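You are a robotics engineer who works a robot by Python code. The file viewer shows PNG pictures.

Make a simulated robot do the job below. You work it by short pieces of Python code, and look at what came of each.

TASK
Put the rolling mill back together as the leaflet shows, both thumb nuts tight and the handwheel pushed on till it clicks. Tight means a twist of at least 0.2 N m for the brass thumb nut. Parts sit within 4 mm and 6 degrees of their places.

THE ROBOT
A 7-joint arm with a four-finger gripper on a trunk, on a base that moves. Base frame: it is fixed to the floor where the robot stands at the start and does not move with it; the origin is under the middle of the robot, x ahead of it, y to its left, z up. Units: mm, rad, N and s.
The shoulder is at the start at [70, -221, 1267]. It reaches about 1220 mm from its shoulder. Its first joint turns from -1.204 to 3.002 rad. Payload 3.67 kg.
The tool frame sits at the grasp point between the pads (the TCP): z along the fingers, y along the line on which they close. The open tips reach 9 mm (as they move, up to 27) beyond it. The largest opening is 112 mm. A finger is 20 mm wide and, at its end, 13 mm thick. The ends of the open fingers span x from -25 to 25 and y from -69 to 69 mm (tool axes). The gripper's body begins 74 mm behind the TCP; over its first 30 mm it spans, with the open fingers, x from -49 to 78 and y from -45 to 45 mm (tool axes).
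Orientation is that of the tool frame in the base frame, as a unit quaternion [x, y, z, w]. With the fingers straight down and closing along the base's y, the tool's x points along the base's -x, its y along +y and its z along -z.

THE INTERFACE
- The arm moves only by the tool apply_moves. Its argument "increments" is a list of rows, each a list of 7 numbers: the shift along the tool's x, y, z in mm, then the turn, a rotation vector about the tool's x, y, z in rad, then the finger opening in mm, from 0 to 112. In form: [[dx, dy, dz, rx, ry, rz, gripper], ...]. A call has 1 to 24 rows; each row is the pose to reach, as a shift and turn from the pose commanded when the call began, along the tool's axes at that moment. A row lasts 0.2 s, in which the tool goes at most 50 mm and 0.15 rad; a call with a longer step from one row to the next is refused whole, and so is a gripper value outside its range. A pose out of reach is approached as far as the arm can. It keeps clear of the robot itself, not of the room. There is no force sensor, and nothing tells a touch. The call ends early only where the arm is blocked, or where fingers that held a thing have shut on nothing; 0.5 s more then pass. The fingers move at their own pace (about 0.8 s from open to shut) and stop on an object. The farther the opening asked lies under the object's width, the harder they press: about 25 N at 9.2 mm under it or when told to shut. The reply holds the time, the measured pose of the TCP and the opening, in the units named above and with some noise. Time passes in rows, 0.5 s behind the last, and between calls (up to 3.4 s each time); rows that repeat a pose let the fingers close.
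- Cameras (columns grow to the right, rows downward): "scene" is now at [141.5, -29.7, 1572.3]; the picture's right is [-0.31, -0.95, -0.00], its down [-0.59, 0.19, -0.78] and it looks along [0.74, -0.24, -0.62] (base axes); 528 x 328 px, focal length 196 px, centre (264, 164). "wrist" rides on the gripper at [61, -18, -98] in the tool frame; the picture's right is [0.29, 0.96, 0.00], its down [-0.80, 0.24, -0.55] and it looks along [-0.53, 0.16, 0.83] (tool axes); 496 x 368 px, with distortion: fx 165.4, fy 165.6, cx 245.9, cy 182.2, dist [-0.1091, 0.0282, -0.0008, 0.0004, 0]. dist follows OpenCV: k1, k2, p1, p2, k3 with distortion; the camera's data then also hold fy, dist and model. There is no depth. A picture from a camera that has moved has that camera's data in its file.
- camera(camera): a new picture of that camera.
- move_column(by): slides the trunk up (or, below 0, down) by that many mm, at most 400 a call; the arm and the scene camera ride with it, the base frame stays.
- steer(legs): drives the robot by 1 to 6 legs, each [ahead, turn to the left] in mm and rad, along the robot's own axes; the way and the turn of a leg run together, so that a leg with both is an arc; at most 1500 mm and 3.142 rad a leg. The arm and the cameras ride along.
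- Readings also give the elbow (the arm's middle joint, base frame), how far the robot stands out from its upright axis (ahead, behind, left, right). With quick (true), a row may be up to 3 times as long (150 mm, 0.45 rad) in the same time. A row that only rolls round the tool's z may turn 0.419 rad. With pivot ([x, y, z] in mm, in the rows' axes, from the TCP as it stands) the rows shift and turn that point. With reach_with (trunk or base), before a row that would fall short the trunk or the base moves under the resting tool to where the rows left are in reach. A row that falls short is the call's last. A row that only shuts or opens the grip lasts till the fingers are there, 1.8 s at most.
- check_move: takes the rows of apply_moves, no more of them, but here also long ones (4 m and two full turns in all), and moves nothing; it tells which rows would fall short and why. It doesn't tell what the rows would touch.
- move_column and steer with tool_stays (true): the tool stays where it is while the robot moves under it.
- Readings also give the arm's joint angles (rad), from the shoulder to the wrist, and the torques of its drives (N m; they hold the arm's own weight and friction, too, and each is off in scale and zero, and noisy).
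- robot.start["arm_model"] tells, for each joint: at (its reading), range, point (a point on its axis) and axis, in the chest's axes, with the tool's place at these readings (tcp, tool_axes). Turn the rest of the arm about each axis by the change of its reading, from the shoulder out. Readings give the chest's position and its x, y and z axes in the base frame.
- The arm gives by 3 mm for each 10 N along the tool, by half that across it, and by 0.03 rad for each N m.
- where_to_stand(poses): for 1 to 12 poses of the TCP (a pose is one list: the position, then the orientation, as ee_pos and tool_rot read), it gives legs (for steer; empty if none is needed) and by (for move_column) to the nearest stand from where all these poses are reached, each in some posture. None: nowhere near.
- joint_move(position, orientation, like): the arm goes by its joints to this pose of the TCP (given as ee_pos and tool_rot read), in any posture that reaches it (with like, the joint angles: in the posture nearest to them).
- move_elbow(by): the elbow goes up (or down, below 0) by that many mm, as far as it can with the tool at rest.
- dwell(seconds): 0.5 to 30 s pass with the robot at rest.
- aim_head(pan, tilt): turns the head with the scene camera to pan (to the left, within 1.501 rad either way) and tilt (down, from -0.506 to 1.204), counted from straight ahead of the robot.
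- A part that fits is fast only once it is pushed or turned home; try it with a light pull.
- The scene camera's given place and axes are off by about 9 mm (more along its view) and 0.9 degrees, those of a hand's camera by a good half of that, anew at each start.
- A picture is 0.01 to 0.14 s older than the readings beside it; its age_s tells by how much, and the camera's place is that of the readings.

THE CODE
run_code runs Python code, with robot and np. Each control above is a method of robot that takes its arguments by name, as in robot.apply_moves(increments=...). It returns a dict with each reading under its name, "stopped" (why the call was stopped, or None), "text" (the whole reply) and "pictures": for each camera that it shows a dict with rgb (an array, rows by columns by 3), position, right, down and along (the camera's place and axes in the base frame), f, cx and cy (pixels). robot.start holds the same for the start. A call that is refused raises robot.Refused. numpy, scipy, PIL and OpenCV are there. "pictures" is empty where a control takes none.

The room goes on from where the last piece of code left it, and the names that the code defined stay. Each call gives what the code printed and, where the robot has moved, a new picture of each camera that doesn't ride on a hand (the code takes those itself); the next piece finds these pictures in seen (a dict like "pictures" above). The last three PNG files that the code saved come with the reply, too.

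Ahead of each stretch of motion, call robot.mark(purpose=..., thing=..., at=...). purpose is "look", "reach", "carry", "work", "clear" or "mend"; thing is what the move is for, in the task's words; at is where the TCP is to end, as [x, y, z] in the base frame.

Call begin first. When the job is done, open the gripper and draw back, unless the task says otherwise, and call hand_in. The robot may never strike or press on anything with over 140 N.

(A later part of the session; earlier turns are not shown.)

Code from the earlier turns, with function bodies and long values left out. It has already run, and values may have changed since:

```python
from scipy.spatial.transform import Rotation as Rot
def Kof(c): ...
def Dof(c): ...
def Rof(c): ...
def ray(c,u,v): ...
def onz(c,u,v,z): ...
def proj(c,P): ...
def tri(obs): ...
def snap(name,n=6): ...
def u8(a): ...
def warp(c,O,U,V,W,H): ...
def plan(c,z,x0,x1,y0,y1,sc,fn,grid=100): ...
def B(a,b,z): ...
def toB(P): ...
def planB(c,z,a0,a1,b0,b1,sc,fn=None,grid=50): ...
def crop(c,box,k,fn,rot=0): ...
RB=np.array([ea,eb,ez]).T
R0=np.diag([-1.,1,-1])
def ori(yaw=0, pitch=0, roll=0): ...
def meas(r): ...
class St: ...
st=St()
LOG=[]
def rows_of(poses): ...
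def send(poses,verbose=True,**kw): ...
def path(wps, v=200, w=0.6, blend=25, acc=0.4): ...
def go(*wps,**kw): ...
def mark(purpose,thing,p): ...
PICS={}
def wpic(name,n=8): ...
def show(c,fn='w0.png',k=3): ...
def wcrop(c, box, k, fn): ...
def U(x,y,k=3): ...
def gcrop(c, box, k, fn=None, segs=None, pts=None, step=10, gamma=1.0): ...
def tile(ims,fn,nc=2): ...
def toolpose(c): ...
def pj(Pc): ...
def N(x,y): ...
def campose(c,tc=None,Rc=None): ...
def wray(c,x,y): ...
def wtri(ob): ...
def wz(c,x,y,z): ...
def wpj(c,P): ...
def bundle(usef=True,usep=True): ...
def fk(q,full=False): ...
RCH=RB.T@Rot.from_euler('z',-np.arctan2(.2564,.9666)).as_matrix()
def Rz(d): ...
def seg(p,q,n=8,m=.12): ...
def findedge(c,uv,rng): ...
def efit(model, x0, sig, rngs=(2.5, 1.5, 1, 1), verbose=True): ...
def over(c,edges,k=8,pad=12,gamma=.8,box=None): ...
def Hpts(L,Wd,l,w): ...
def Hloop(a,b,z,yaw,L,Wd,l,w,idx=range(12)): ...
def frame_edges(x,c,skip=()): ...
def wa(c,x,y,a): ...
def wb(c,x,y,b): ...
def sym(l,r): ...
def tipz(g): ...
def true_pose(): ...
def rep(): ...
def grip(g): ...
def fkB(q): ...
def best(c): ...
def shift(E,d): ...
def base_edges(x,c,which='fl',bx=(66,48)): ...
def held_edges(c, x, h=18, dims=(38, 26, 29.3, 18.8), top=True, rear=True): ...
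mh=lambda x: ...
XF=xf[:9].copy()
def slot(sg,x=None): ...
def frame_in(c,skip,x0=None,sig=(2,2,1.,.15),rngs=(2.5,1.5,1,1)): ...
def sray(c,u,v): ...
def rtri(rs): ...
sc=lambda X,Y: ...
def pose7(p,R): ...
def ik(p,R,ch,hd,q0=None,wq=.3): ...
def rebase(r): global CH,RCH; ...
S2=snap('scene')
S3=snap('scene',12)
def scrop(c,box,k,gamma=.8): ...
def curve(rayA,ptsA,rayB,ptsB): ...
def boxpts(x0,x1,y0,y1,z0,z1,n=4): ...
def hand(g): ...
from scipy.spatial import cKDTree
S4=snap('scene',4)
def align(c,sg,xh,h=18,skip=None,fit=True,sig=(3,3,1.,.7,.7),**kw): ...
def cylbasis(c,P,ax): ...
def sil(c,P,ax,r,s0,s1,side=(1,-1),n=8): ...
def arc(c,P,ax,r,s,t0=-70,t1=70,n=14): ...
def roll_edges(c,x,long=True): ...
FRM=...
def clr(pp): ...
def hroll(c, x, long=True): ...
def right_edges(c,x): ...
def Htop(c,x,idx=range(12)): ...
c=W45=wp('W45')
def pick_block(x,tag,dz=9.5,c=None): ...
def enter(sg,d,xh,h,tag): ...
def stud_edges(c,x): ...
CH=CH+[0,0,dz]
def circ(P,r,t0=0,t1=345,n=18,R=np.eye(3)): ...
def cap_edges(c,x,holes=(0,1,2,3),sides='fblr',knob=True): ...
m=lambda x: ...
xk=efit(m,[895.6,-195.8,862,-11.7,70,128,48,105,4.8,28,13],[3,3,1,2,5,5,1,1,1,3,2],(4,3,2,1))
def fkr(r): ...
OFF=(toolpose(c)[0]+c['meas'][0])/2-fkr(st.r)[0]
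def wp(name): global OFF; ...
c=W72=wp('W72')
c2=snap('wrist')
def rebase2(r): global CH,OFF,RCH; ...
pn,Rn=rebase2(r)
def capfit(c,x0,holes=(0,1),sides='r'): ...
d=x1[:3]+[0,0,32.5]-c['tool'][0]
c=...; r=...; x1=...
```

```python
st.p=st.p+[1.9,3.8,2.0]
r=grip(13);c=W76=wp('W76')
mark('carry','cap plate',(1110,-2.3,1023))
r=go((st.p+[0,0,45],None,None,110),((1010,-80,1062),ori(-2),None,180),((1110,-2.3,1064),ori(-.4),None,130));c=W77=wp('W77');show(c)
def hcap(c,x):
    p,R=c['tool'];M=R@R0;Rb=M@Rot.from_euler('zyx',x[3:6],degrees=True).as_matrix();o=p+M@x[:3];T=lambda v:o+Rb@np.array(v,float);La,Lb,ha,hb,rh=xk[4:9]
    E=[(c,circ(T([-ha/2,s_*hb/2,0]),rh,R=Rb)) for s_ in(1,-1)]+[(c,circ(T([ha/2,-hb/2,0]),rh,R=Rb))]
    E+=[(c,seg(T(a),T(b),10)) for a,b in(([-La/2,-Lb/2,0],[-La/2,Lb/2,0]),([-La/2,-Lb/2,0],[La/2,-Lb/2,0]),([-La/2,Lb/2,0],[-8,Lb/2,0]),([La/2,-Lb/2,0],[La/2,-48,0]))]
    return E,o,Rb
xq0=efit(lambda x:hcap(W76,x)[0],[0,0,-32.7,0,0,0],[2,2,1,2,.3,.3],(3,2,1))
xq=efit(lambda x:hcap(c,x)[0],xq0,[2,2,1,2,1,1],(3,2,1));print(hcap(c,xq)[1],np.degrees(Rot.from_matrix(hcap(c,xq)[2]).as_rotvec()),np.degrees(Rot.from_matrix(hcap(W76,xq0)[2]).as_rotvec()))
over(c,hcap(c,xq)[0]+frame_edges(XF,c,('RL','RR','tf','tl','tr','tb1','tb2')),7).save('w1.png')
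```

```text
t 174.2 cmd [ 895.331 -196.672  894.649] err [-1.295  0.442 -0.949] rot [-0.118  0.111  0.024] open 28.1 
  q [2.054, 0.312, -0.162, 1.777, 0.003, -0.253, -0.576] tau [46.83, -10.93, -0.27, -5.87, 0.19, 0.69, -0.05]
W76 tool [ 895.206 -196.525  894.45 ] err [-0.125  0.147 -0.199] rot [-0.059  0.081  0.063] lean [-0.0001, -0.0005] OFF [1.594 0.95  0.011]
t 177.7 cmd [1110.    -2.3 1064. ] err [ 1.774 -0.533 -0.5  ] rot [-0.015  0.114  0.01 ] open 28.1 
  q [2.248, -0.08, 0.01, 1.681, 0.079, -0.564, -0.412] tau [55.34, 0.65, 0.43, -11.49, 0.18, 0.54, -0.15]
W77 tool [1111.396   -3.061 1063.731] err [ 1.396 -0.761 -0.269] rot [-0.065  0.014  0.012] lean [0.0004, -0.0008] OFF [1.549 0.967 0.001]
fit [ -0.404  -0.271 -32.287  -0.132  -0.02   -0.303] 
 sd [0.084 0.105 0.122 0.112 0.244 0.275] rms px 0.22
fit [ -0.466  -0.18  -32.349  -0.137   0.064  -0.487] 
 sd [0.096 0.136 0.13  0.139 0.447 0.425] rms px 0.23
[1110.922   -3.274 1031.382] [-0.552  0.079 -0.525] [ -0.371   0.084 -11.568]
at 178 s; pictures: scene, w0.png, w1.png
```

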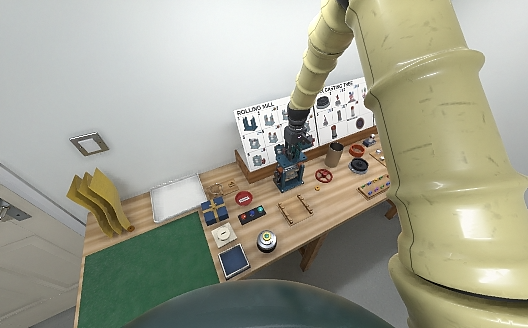

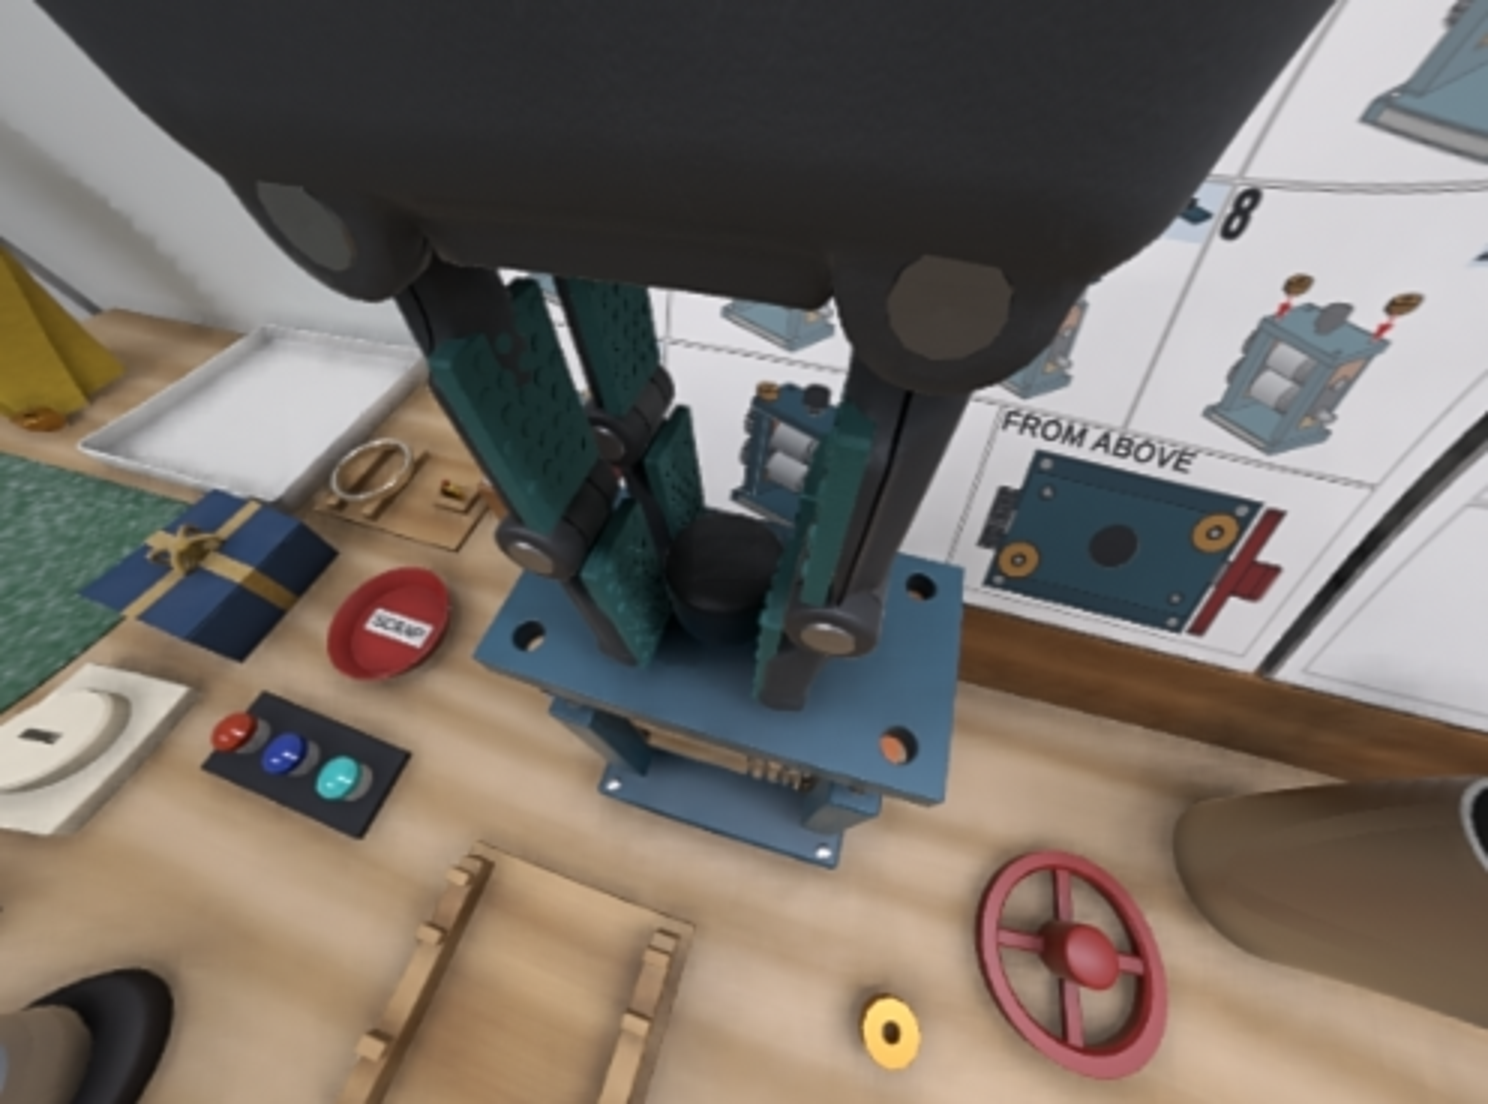

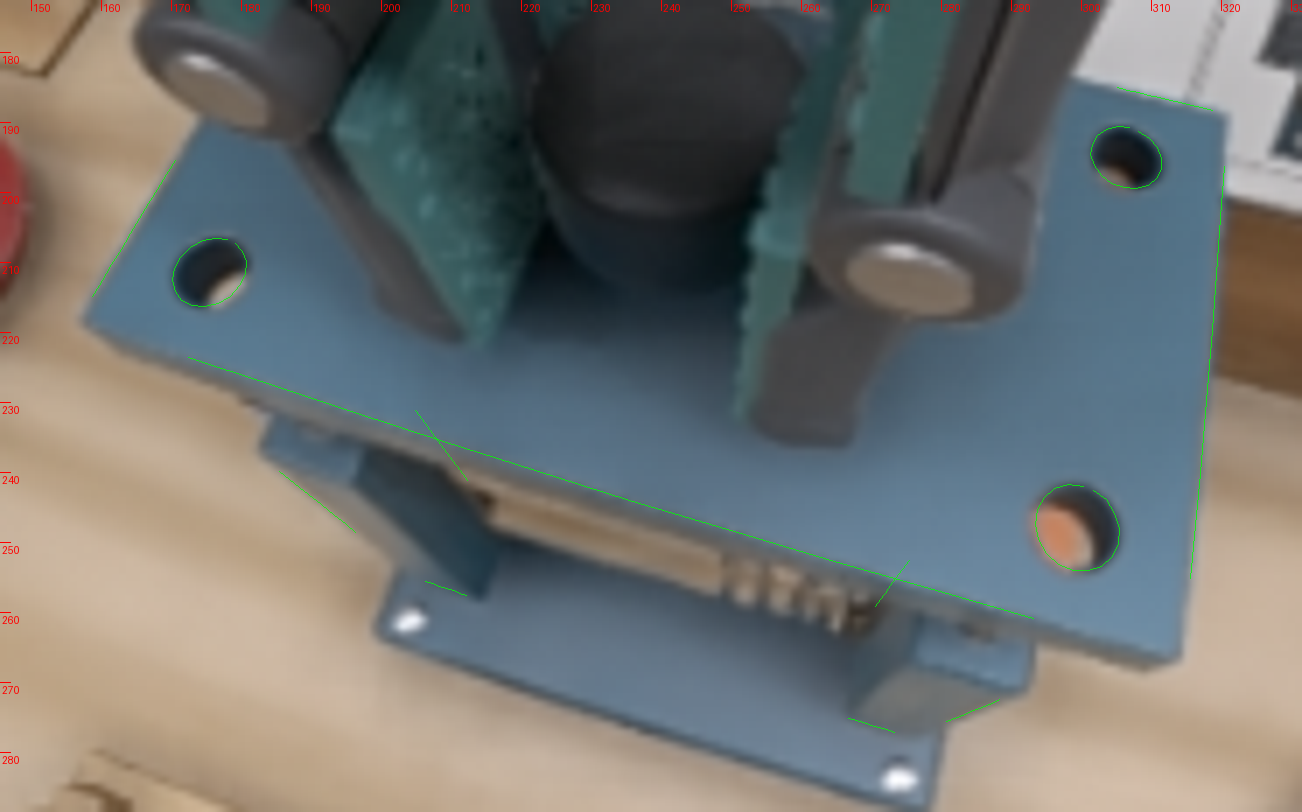

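```python
SKC=('RL','RR','tl','tr','tb1','tb2','FLvr','FRvl')
def capal(c,xq,skip=SKC):
    xq=efit(lambda x:hcap(c,x)[0],xq,[2,2,1,2,1,1],(2,1));E,o,Rb=hcap(c,xq)
    x,E2=frame_in(c,skip,[1110,-2.3,978.2,-.42],(2,2,.6,.1));d=x[:3]-(o-12*Rb[:,2]);rot=np.degrees(Rot.from_matrix(Rb).as_rotvec());print('post top - cap bottom',d,'cap rot',rot,'frame yaw',x[3]);return d,xq,E+E2
d,xq,E=capal(c,xq)
r=go((st.p+[d[0],d[1],d[2]+27.3+3],ori(-.3),None,30));c=wp('W78');d,xq,E=capal(c,xq);over(c,E,7).save('w1.png')
```

```text
fit [ -0.47   -0.173 -32.344  -0.151   0.107  -0.535] 
 sd [0.097 0.135 0.13  0.138 0.445 0.421] rms px 0.23
fit [1109.645   -2.913  978.383   -0.337] 
 sd [0.11  0.321 0.605 0.106] rms px 0.39
post top - cap bottom [ -1.246   0.48  -41.004] cap rot [-0.6    0.122 -0.54 ] frame yaw -0.33654201834312863
t 178.8 cmd [1108.754   -1.82  1053.296] err [ 0.721 -1.319 -0.196] rot [-0.114 -0.015 -0.09 ] open 28.1 
  q [2.232, -0.079, 0.01, 1.684, 0.077, -0.548, -0.412] tau [54.52, 0.12, 0.02, -11.04, 0.33, 0.57, -0.14]
W78 tool [1109.02    -2.503 1052.883] err [ 0.265 -0.683 -0.413] rot [-0.046  0.001 -0.035] lean [0.0003, -0.0008] OFF [2.008 0.932 0.619]
fit [ -0.511  -0.107 -32.246  -0.252   0.257  -0.76 ] 
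 sd [0.097 0.137 0.13  0.141 0.449 0.424] rms px 0.22
fit [1109.174   -1.803  976.895   -0.466] 
 sd [0.128 0.296 1.008 0.082] rms px 0.26
post top - cap bottom [  0.721   0.998 -31.743] cap rot [-0.806  0.258 -0.589] frame yaw -0.46595814699128907
at 179 s; pictures: scene, w1.png
```

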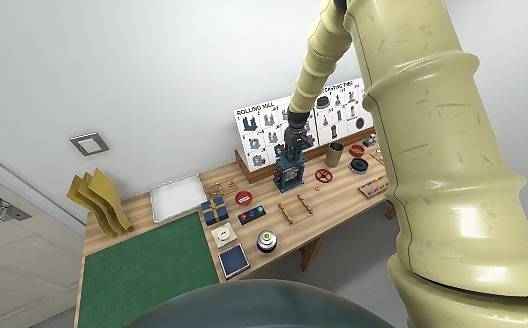

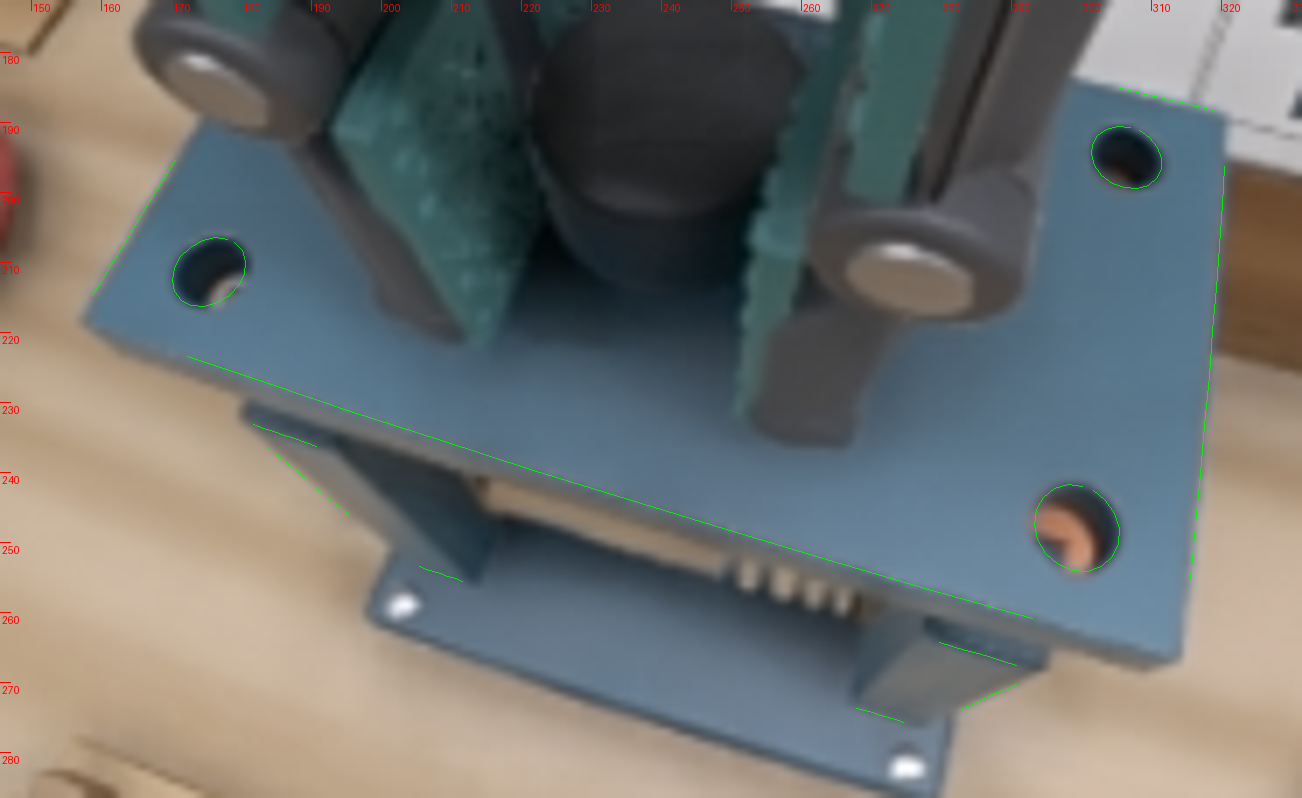

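```python
r=go((st.p+[.55,.6,-1.5],None,None,10),(st.p+[.55,.6,-9],None,None,20));c=wp('W79')
d,xq2,E=capal(c,xq,SKC+('tf',));over(c,E,7).save('w1.png')
```

```text
t 180.0 cmd [1109.304   -1.22  1044.296] err [-0.032 -0.006 -1.396] rot [-0.114 -0.015 -0.09 ] open 28.1 
  q [2.218, -0.08, 0.01, 1.681, 0.077, -0.536, -0.41] tau [54.81, 0.23, -0.26, -10.71, 0.38, 0.54, -0.04]
W79 tool [1109.115   -1.457 1043.073] err [-0.19  -0.237 -1.222] rot [-0.112 -0.053 -0.061] lean [0.0003, -0.0007] OFF [2.264 1.102 0.626]
fit [ -0.49   -0.199 -32.361  -0.161   0.051  -0.574] 
 sd [0.097 0.135 0.126 0.138 0.435 0.418] rms px 0.24
fit [1109.548   -2.28   978.2     -0.453] 
 sd [0.115 0.27  0.6   0.094] rms px 0.22
post top - cap bottom [  0.895  -0.42  -20.513] cap rot [-0.685 -0.001 -0.523] frame yaw -0.45273594553360297
at 180 s; pictures: scene, w1.png
```

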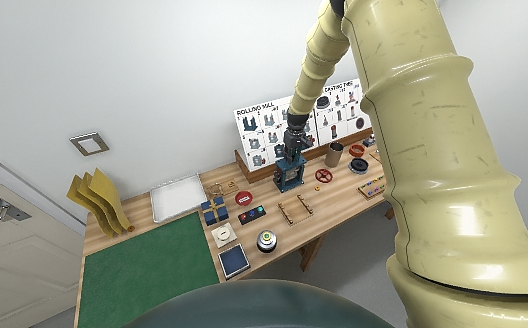

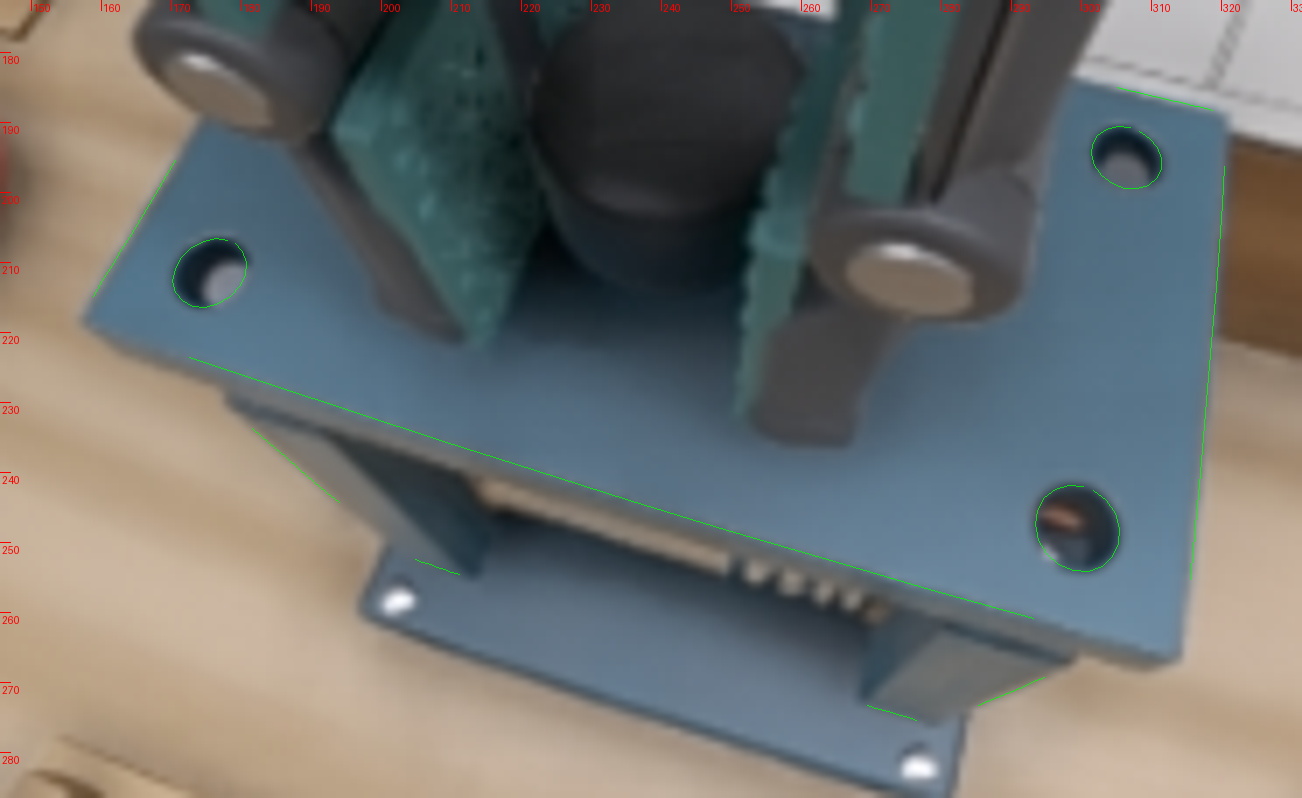

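```python
r=go((st.p+[.5,-.2,-23],None,None,28));c=wp('W80')
d,xq2,E=capal(c,xq,SKC+('tf',));over(c,E,7).save('w1.png')
W56=PICS['W56'];W35=PICS['W35']
tile([gcrop(W56,(95,275,140,315),12),gcrop(W35,(48,275,110,326),9),gcrop(W45,(255,146,285,176),16),gcrop(PICS['W58'],(375,145,407,175),16)],'w0.png')
print(wtri({'W56':N(341,883),'W35':N(224,895),'W45':(269.2,158.8),'W77':N(891,1032),'W49':N(803,1081)}))
```

```text
t 181.5 cmd [1109.804   -1.42  1021.296] err [-0.268  0.368  3.704] rot [-0.114 -0.015 -0.09 ] open 28.1 
  q [2.185, -0.079, 0.01, 1.669, 0.075, -0.515, -0.41] tau [50.09, 0.19, -1.19, -9.78, 0.13, 0.91, -0.08]
W80 tool [1109.56    -1.446 1023.991] err [-0.244 -0.026  2.695] rot [-0.083 -0.059 -0.018] lean [-0.0001, -0.0002] OFF [2.483 1.153 0.922]
fit [ -0.562  -0.069 -32.154  -0.196   0.23   -0.674] 
 sd [0.109 0.134 0.156 0.143 0.476 0.419] rms px 0.43
fit [1110.14    -1.943  978.2     -0.458] 
 sd [0.106 0.251 0.6   0.094] rms px 0.16
post top - cap bottom [ 1.146 -0.226 -1.637] cap rot [-0.757  0.171 -0.516] frame yaw -0.4576497434887812
[1001.657 -109.085  862.715]
at 182 s; pictures: scene, w1.png, w0.png
```

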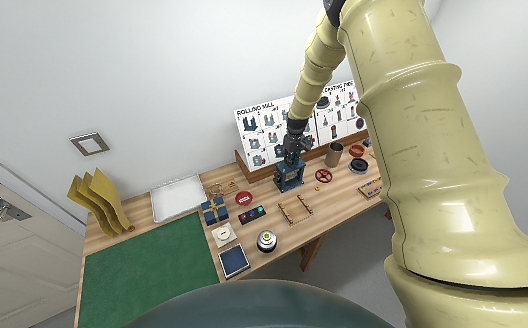

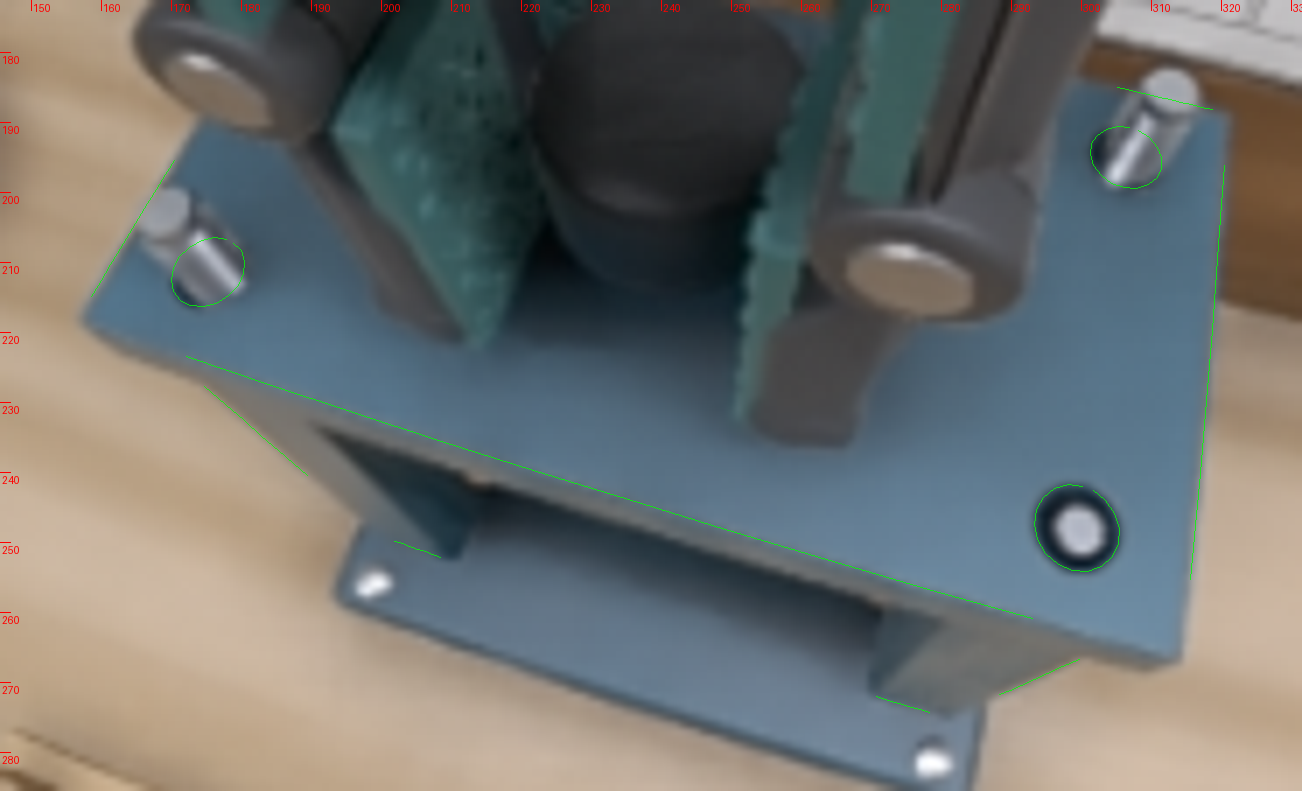

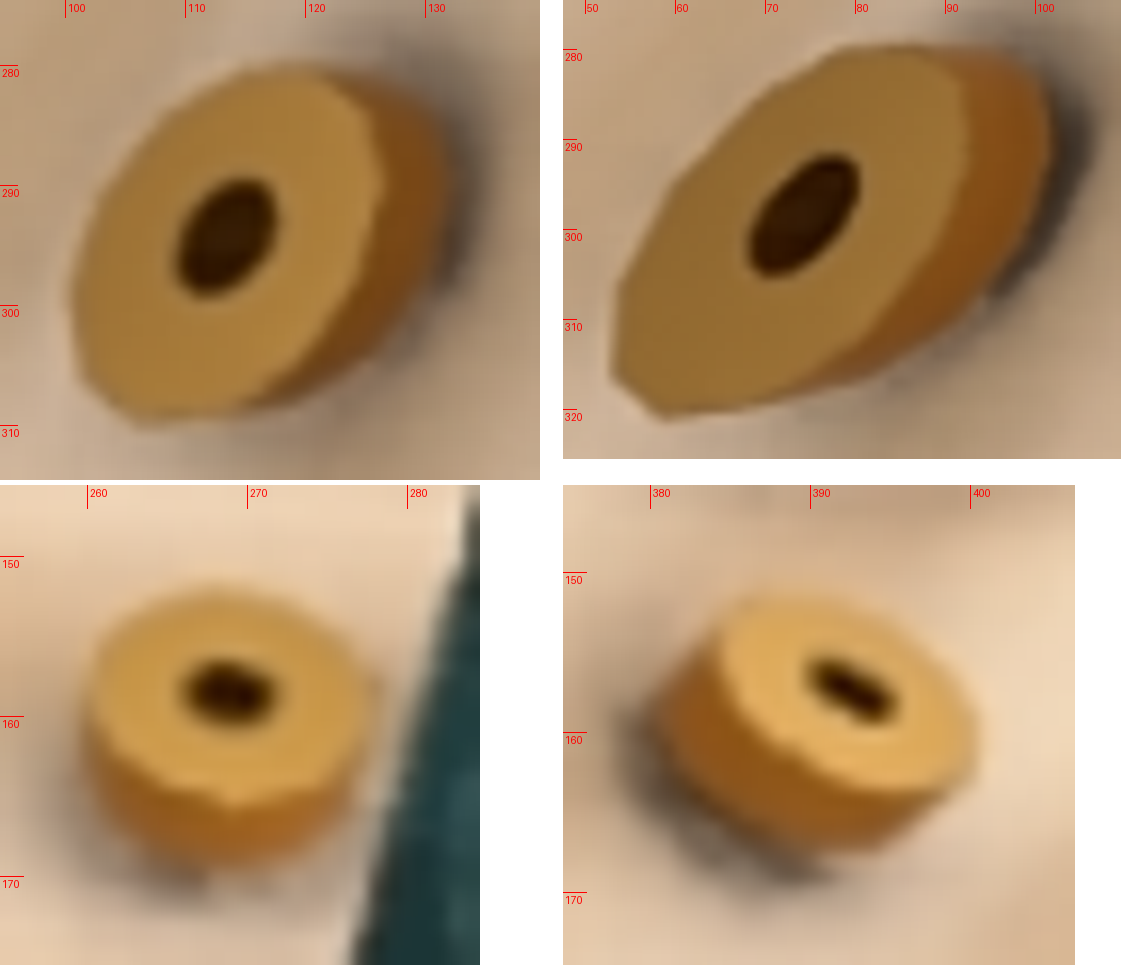

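```python
mark('clear','cap plate',(1110,-1.4,1062))
r=grip(42);c=W81=wp('W81')
x=efit(lambda x:hcap(c,x)[0][1:2]+hcap(c,x)[0][3:6],xq,[2,2,3,2,.5,.5],(3,2,1));E,o,Rb=hcap(c,x);print('cap top',o,np.degrees(Rot.from_matrix(Rb).as_rotvec()));over(c,E,7).save('w2.png')
CAP=np.concatenate([boxpts(1076,1144,-67,62,978,991,9),circ(np.array([1110,-2,1019]),14.3),circ(np.array([1110,-2,1005]),14.3)]);FT=cKDTree(np.concatenate([FRM,CAP]))
mark('reach','first thumb nut',(1001.7,-109,879))
pp=path([((1110,-1.4,1064),None,None,120),((1020,-95,1055),ori(40),44,180),((1001.7,-109,925),ori(75),44,180)],w=.7);print(clr(pp),robot.check_move(increments=rows_of(pp))['text'])
r=send(pp);c=wp('W82');show(c,'w0.png',2)
def nut_edges(c,P,yaw,ap=12.7,rh=4.3,idx=range(12),R=np.eye(3),hole=True):
    E=[(c,circ(P,rh,R=R))] if hole else []
    for i in idx: Ri=R@Rz(yaw+30*i);h=ap*np.tan(np.pi/12);E.append((c,seg(P+Ri@[ap,-h,0],P+Ri@[ap,h,0],5,.1)))
    return E
for y0 in(0,10,20): xn=efit(lambda x:nut_edges(c,x[:3],*x[3:])+shift(nut_edges(W35,x[:3],*x[3:]),[0,0,0])[:0],[1001.7,-109,862.5,y0,12.7,4.3],[3,3,.3,20,1,1],(3,2,1,1))
over(c,nut_edges(c,xn[:3],*xn[3:]),16).save('w1.png')
```

```text
t 182.1 cmd [1109.804   -1.42  1021.296] err [-0.247 -0.869 -1.196] rot [-0.015  0.114 -0.09 ] open 42.0 
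  q [2.18, -0.079, 0.01, 1.667, 0.075, -0.513, -0.41] tau [49.86, 0.13, -0.22, -8.04, 0.3, 0.49, -0.14]
W81 tool [1109.857   -2.048 1020.43 ] err [ 0.053 -0.628 -0.865] rot [-0.023  0.01  -0.047] lean [0.0003, -0.0006] OFF [2.545 0.96  1.045]
fit [ -1.317   0.794 -28.586  -0.222  -0.018  -0.899] 
 sd [0.143 0.148 0.267 0.154 0.52  0.354] rms px 0.23
cap top [1108.54    -1.258  991.844] [-0.922 -0.007 -0.569]
[8, 7, 13, 17, 16, 32, 42, 44, 41, 39, 38, 37, 26, 23] every row is in reach
t 185.4 cmd [1001.7 -109.   925. ] err [-0.777 -0.899  1.4  ] rot [-0.081  0.081 -0.243] open 44.6 
  q [2.066, 0.29, 0.082, 1.73, -0.593, -0.387, -1.389] tau [48.28, -7.69, 5.07, -6.35, 0.23, 0.49, -0.16]
W82 tool [1001.231 -110.116  926.392] err [-0.469 -1.116  1.392] rot [-0.07   0.103 -0.107] lean [-0.0001, -0.0004] OFF [2.229 0.926 1.249]
fit [1001.56  -108.651  862.501   -7.116   12.627    4.284] 
 sd [0.075 0.146 0.3   1.837 0.066 0.111] rms px 0.18
fit [1001.567 -108.64   862.501   17.273   12.636    4.287] 
 sd [0.076 0.147 0.3   1.869 0.07  0.11 ] rms px 0.2
fit [1001.558 -108.643  862.501   21.432   12.622    4.285] 
 sd [0.074 0.146 0.3   1.795 0.065 0.11 ] rms px 0.17
at 185 s; pictures: scene, w2.png, w0.png, w1.png
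```

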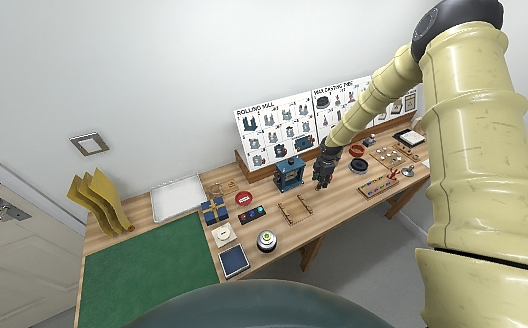

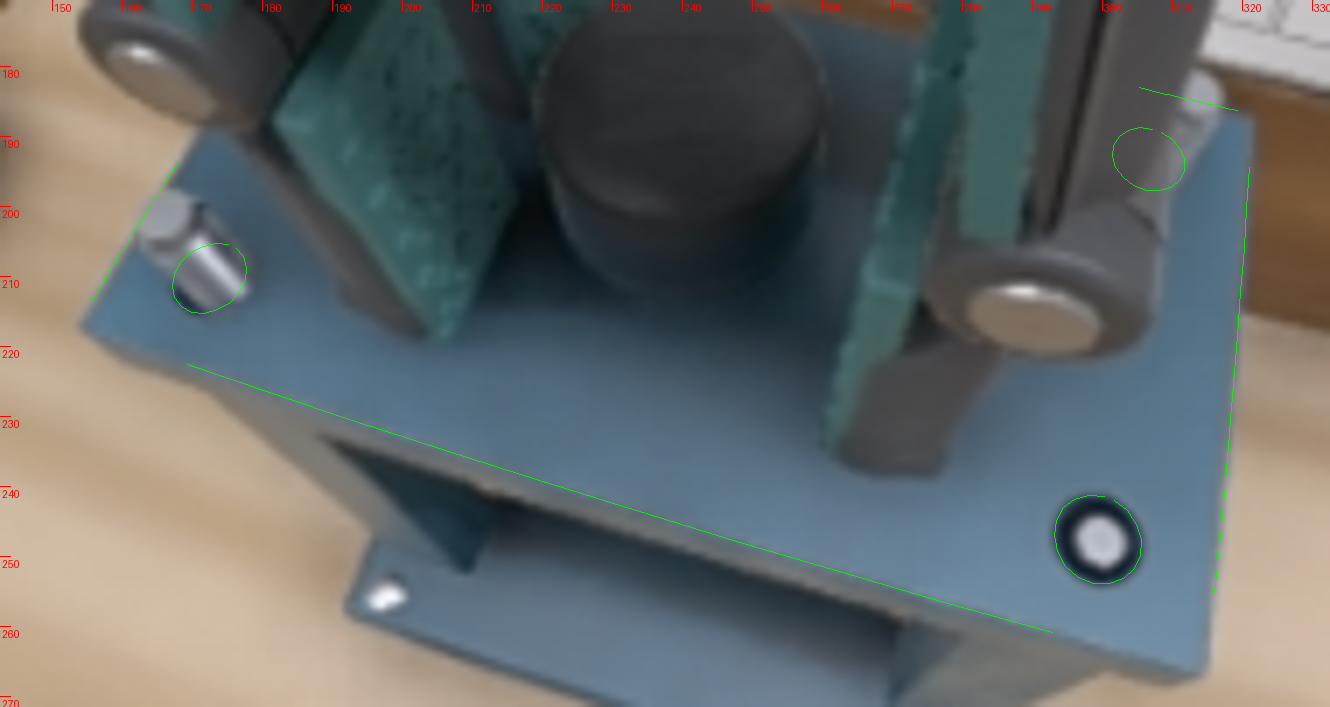

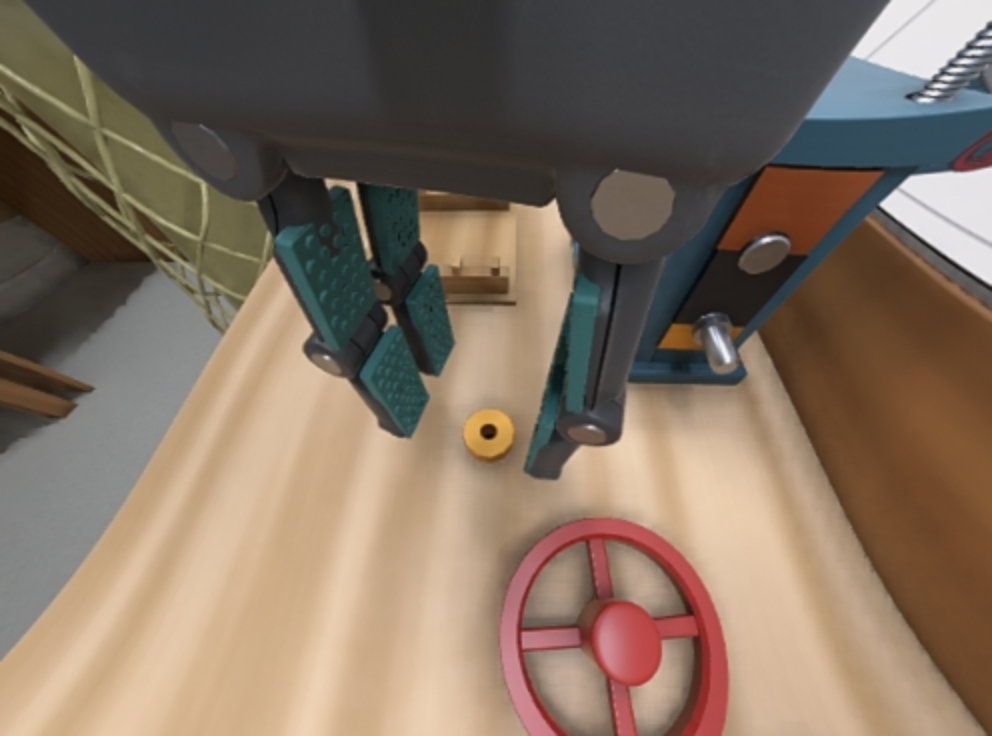

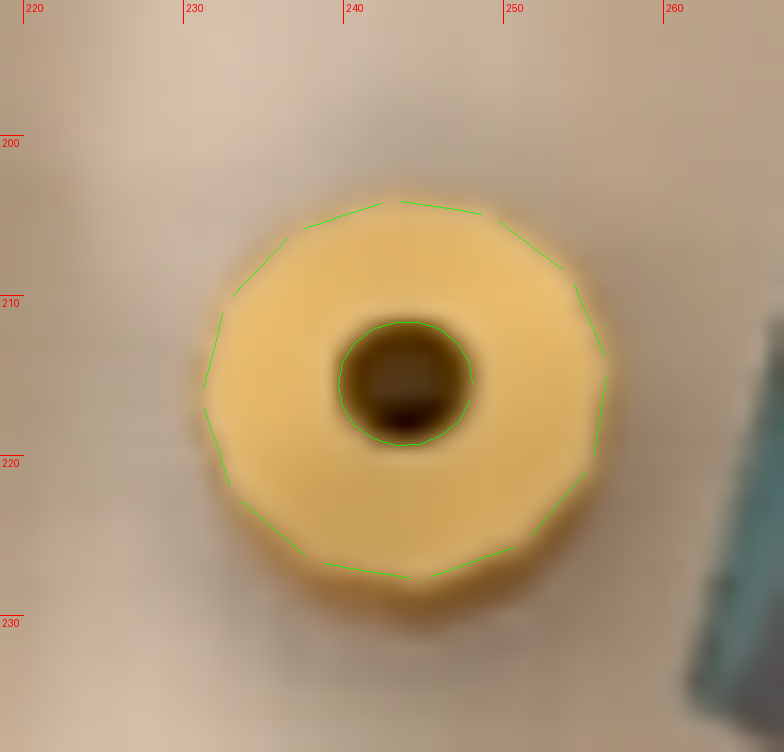

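```python
d=np.array([xn[0],xn[1],879.4])-c['tool'][0]
r=go((st.p+d+[0,0,18],ori(81.5),38,80),(st.p+d,None,38,50));c=wp('W83')
xn2=efit(lambda x:nut_edges(c,x[:3],x[3],12.63,4.28),xn[:4],[3,3,1,5],(3,2,1));print(xn2[:3]-c['tool'][0])
d=xn2[:2]-c['tool'][0][:2]
if np.abs(d).max()>1.0: r=go((st.p+[.8*d[0],.8*d[1],0],None,None,20));c=wp('W83b')
r=grip(14);c=W84=wp('W84')
def hnut(c,x,idx=(0,1,5,6,7,11)):
    p,R=c['tool'];M=R@R0;P=p+M@x[:3];return nut_edges(c,P,x[3],12.63,4.28,idx,M),P
xv=efit(lambda x:hnut(c,x)[0],[0,-.1,-16.9,0],[2,.2,1,5],(3,2,1));i1=over(c,hnut(c,xv)[0],12)
STUD=[np.array([1133.3,-54.9,1005.7]),np.array([1086.3,50.3,1005.7])]
mark('carry','first thumb nut',(1133.3,-54.9,1032))
pp=path([(st.p+[0,0,60],None,None,130),((1050,-100,1068),ori(115),None,170),((1133.3,-54.9,1072),ori(138),None,130)]);print(clr(pp),robot.check_move(increments=rows_of(pp))['text'])
r=send(pp);c=W85=wp('W85');show(c);print(r['text']);i1.save('w1.png')
```

```text
t 186.9 cmd [1002.027 -107.528  878.008] err [-0.831  0.084  0.392] rot [-0.076 -0.085  0.097] open 37.4 
  q [1.981, 0.291, 0.099, 1.689, -0.649, -0.346, -1.456] tau [49.0, -6.61, 4.73, -5.0, 0.36, 0.54, -0.06]
W83 tool [1001.378 -107.187  878.399] err [-0.649  0.341  0.391] rot [-0.092 -0.109  0.148] lean [0.0, -0.0006] OFF [1.986 0.924 1.027]
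fit [1001.506 -108.967  864.172   22.417] 
 sd [0.104 0.298 0.517 1.702] rms px 0.36
[  0.129  -1.78  -14.227]
t 187.8 cmd [1002.13  -108.952  878.008] err [ 0.1   -0.803 -0.008] rot [-0.076 -0.085  0.097] open 37.4 
  q [1.981, 0.295, 0.099, 1.686, -0.649, -0.349, -1.459] tau [48.62, -6.87, 5.51, -5.4, 0.24, 0.48, -0.23]
W83b tool [1001.803 -109.784  878.781] err [-0.327 -0.833  0.773] rot [-0.128 -0.124  0.096] lean [-0.0001, -0.0005] OFF [2.154 0.905 0.876]
t 188.4 cmd [1002.13  -108.952  878.008] err [-1.447  0.335 -0.108] rot [-0.076 -0.085  0.097] open 23.6 
  q [1.981, 0.293, 0.099, 1.688, -0.649, -0.347, -1.459] tau [48.68, -6.34, 4.89, -5.91, 0.21, 0.53, -0.11]
W84 tool [1001.55  -108.356  878.537] err [-0.58   0.595  0.529] rot [-0.131 -0.097  0.185] lean [-0.0001, -0.0005] OFF [2.164 0.853 0.799]
fit [  0.01   -0.084 -14.742  -2.854] 
 sd [0.308 0.14  0.572 2.212] rms px 0.38
[22, 22, 27, 38, 34, 34, 32, 44, 52, 43, 33, 31, 31] every row is in reach
t 191.5 cmd [1133.3  -54.9 1072. ] err [ 0.15   1.351 -0.1  ] rot [0.027 0.111 0.138] open 23.6 
  q [2.126, 0.354, 0.429, 1.56, -0.801, -0.808, -2.269] tau [50.82, -6.43, 10.92, -8.51, 0.22, 0.6, -0.02]
W85 tool [1133.793  -54.476 1072.282] err [0.493 0.424 0.282] rot [0.159 0.04  0.12 ] lean [-0.0002, -0.0005] OFF [1.97  1.416 0.828]
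clock: 191.5
ee_pos: [1080.9, -345.3, 1071.9]
tool_rot: [0.879, -0.476, -0.001, 0.0]
opening: 23.6
joint angles: [2.126, 0.354, 0.429, 1.56, -0.801, -0.808, -2.269]
joint torques: [50.82, -6.43, 10.92, -8.51, 0.22, 0.6, -0.02]
elbow: [723.1, -278.2, 1606.9]
joints allow a turn about the tool's z of: [4.538, -0.873]
trunk travel left (down, up): [-823.0, 17.0]
robot x, y, heading: [573.2, 341.1, -0.683]
stands out: [917.0, 280.0, 300.0, 478.0]
chest position: [574.9, 342.6, 1374.7]
chest axes: [[0.7748, -0.6322, -0.0001], [0.6322, 0.7748, 0.0005], [-0.0002, -0.0005, 1.0]]
head pan, tilt: [-0.052, 0.799]
at 191 s; pictures: scene, w0.png, w1.png
```

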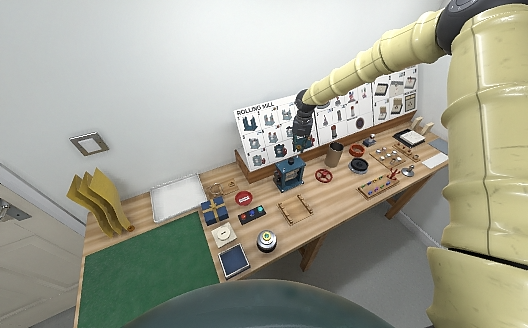

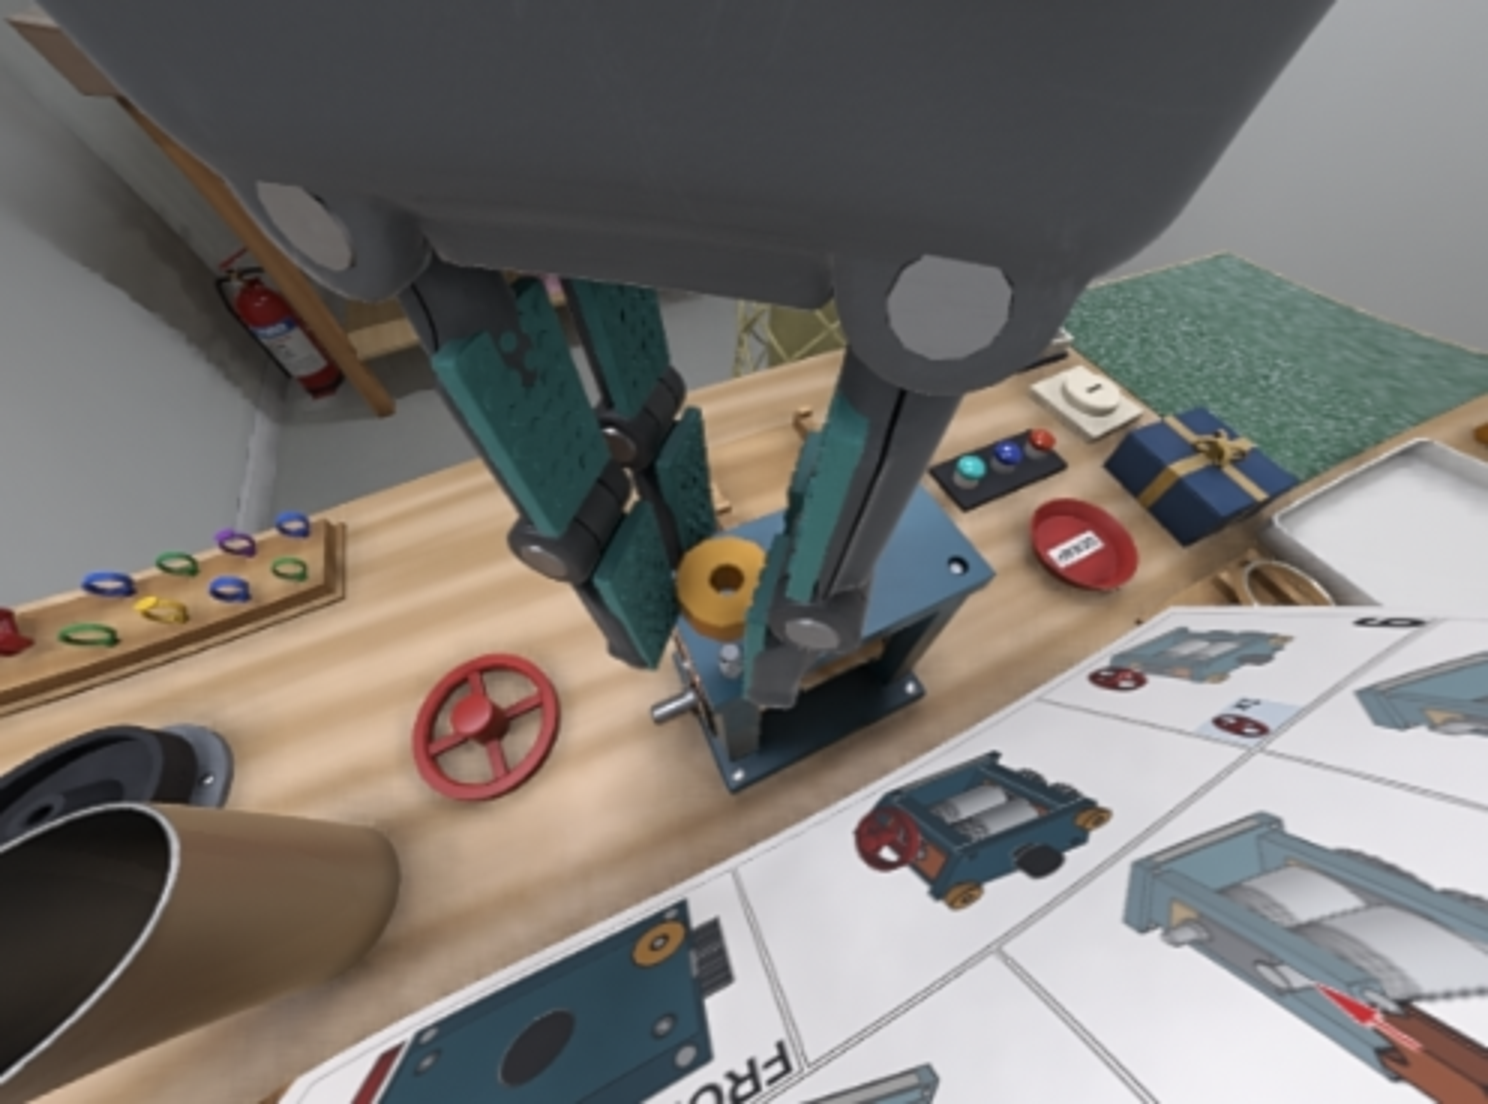

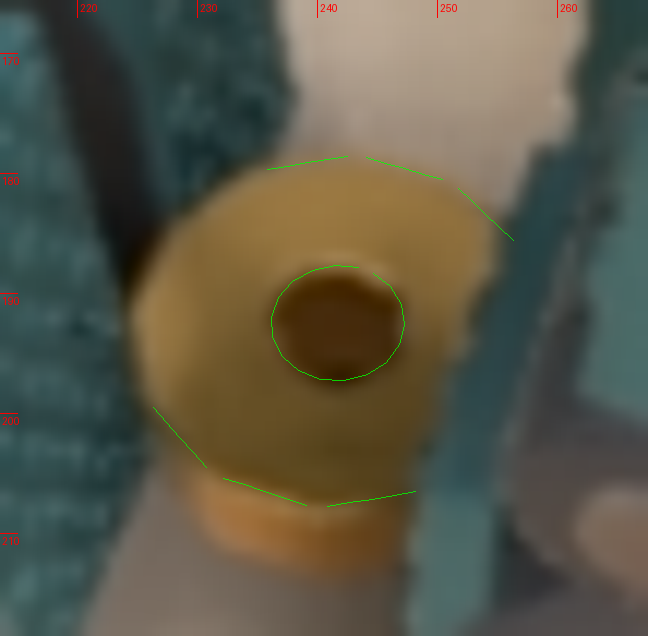

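```python
def top_edges(c,x,stud=None,pin=None,edges=()):
    # x: cap top centre, yaw
    T=lambda p:Rz(x[3])@np.array(p,float)+x[:3];La,Lb,ha,hb,rh=xk[4:9];E=[]
    if stud is not None: s_=1-2*stud;E.append((c,circ(T([s_*23.7,-s_*52.35,15]),3.5)))
    if pin is not None: s_=1-2*pin;E.append((c,circ(T([s_*23.7,s_*52.35,0]),rh)))
    for p,q in edges: E.append((c,seg(T([p[0]*La/2,p[1]*Lb/2,0]),T([q[0]*La/2,q[1]*Lb/2,0]),8)))
    return E
m=lambda x:top_edges(c,x,0,0,[((1,1),(-1,1)),((1,1),(1,.1))])
x=efit(m,[1109.5,-2,991.5,-.45],[2,2,1,.1],(3,2,1,1));over(c,m(x),10).save('w0.png')
gcrop(c,(222,175,262,235),16,'w1.png')
sx=efit(lambda v:[(c,circ(np.array([v[0],v[1],x[2]+15]),v[2]))],[1133.3,-54.9,3.5],[2,2,.5],(2,1,1))
xv=efit(lambda x:hnut(c,x)[0],xv,[.15,.15,1,5],(2,1));print(hnut(c,xv)[1])
```

```text
fit [1109.923   -1.818  992.663   -0.474] 
 sd [0.208 0.336 0.509 0.091] rms px 0.41
fit [1133.183  -54.659    2.882] 
 sd [0.148 0.142 0.102] rms px 0.08
fit [ -0.184  -0.109 -14.348  -3.429] 
 sd [0.199 0.102 0.371 2.123] rms px 0.36
[1133.992  -54.478 1057.934]
at 191 s; pictures: w0.png, w1.png
```

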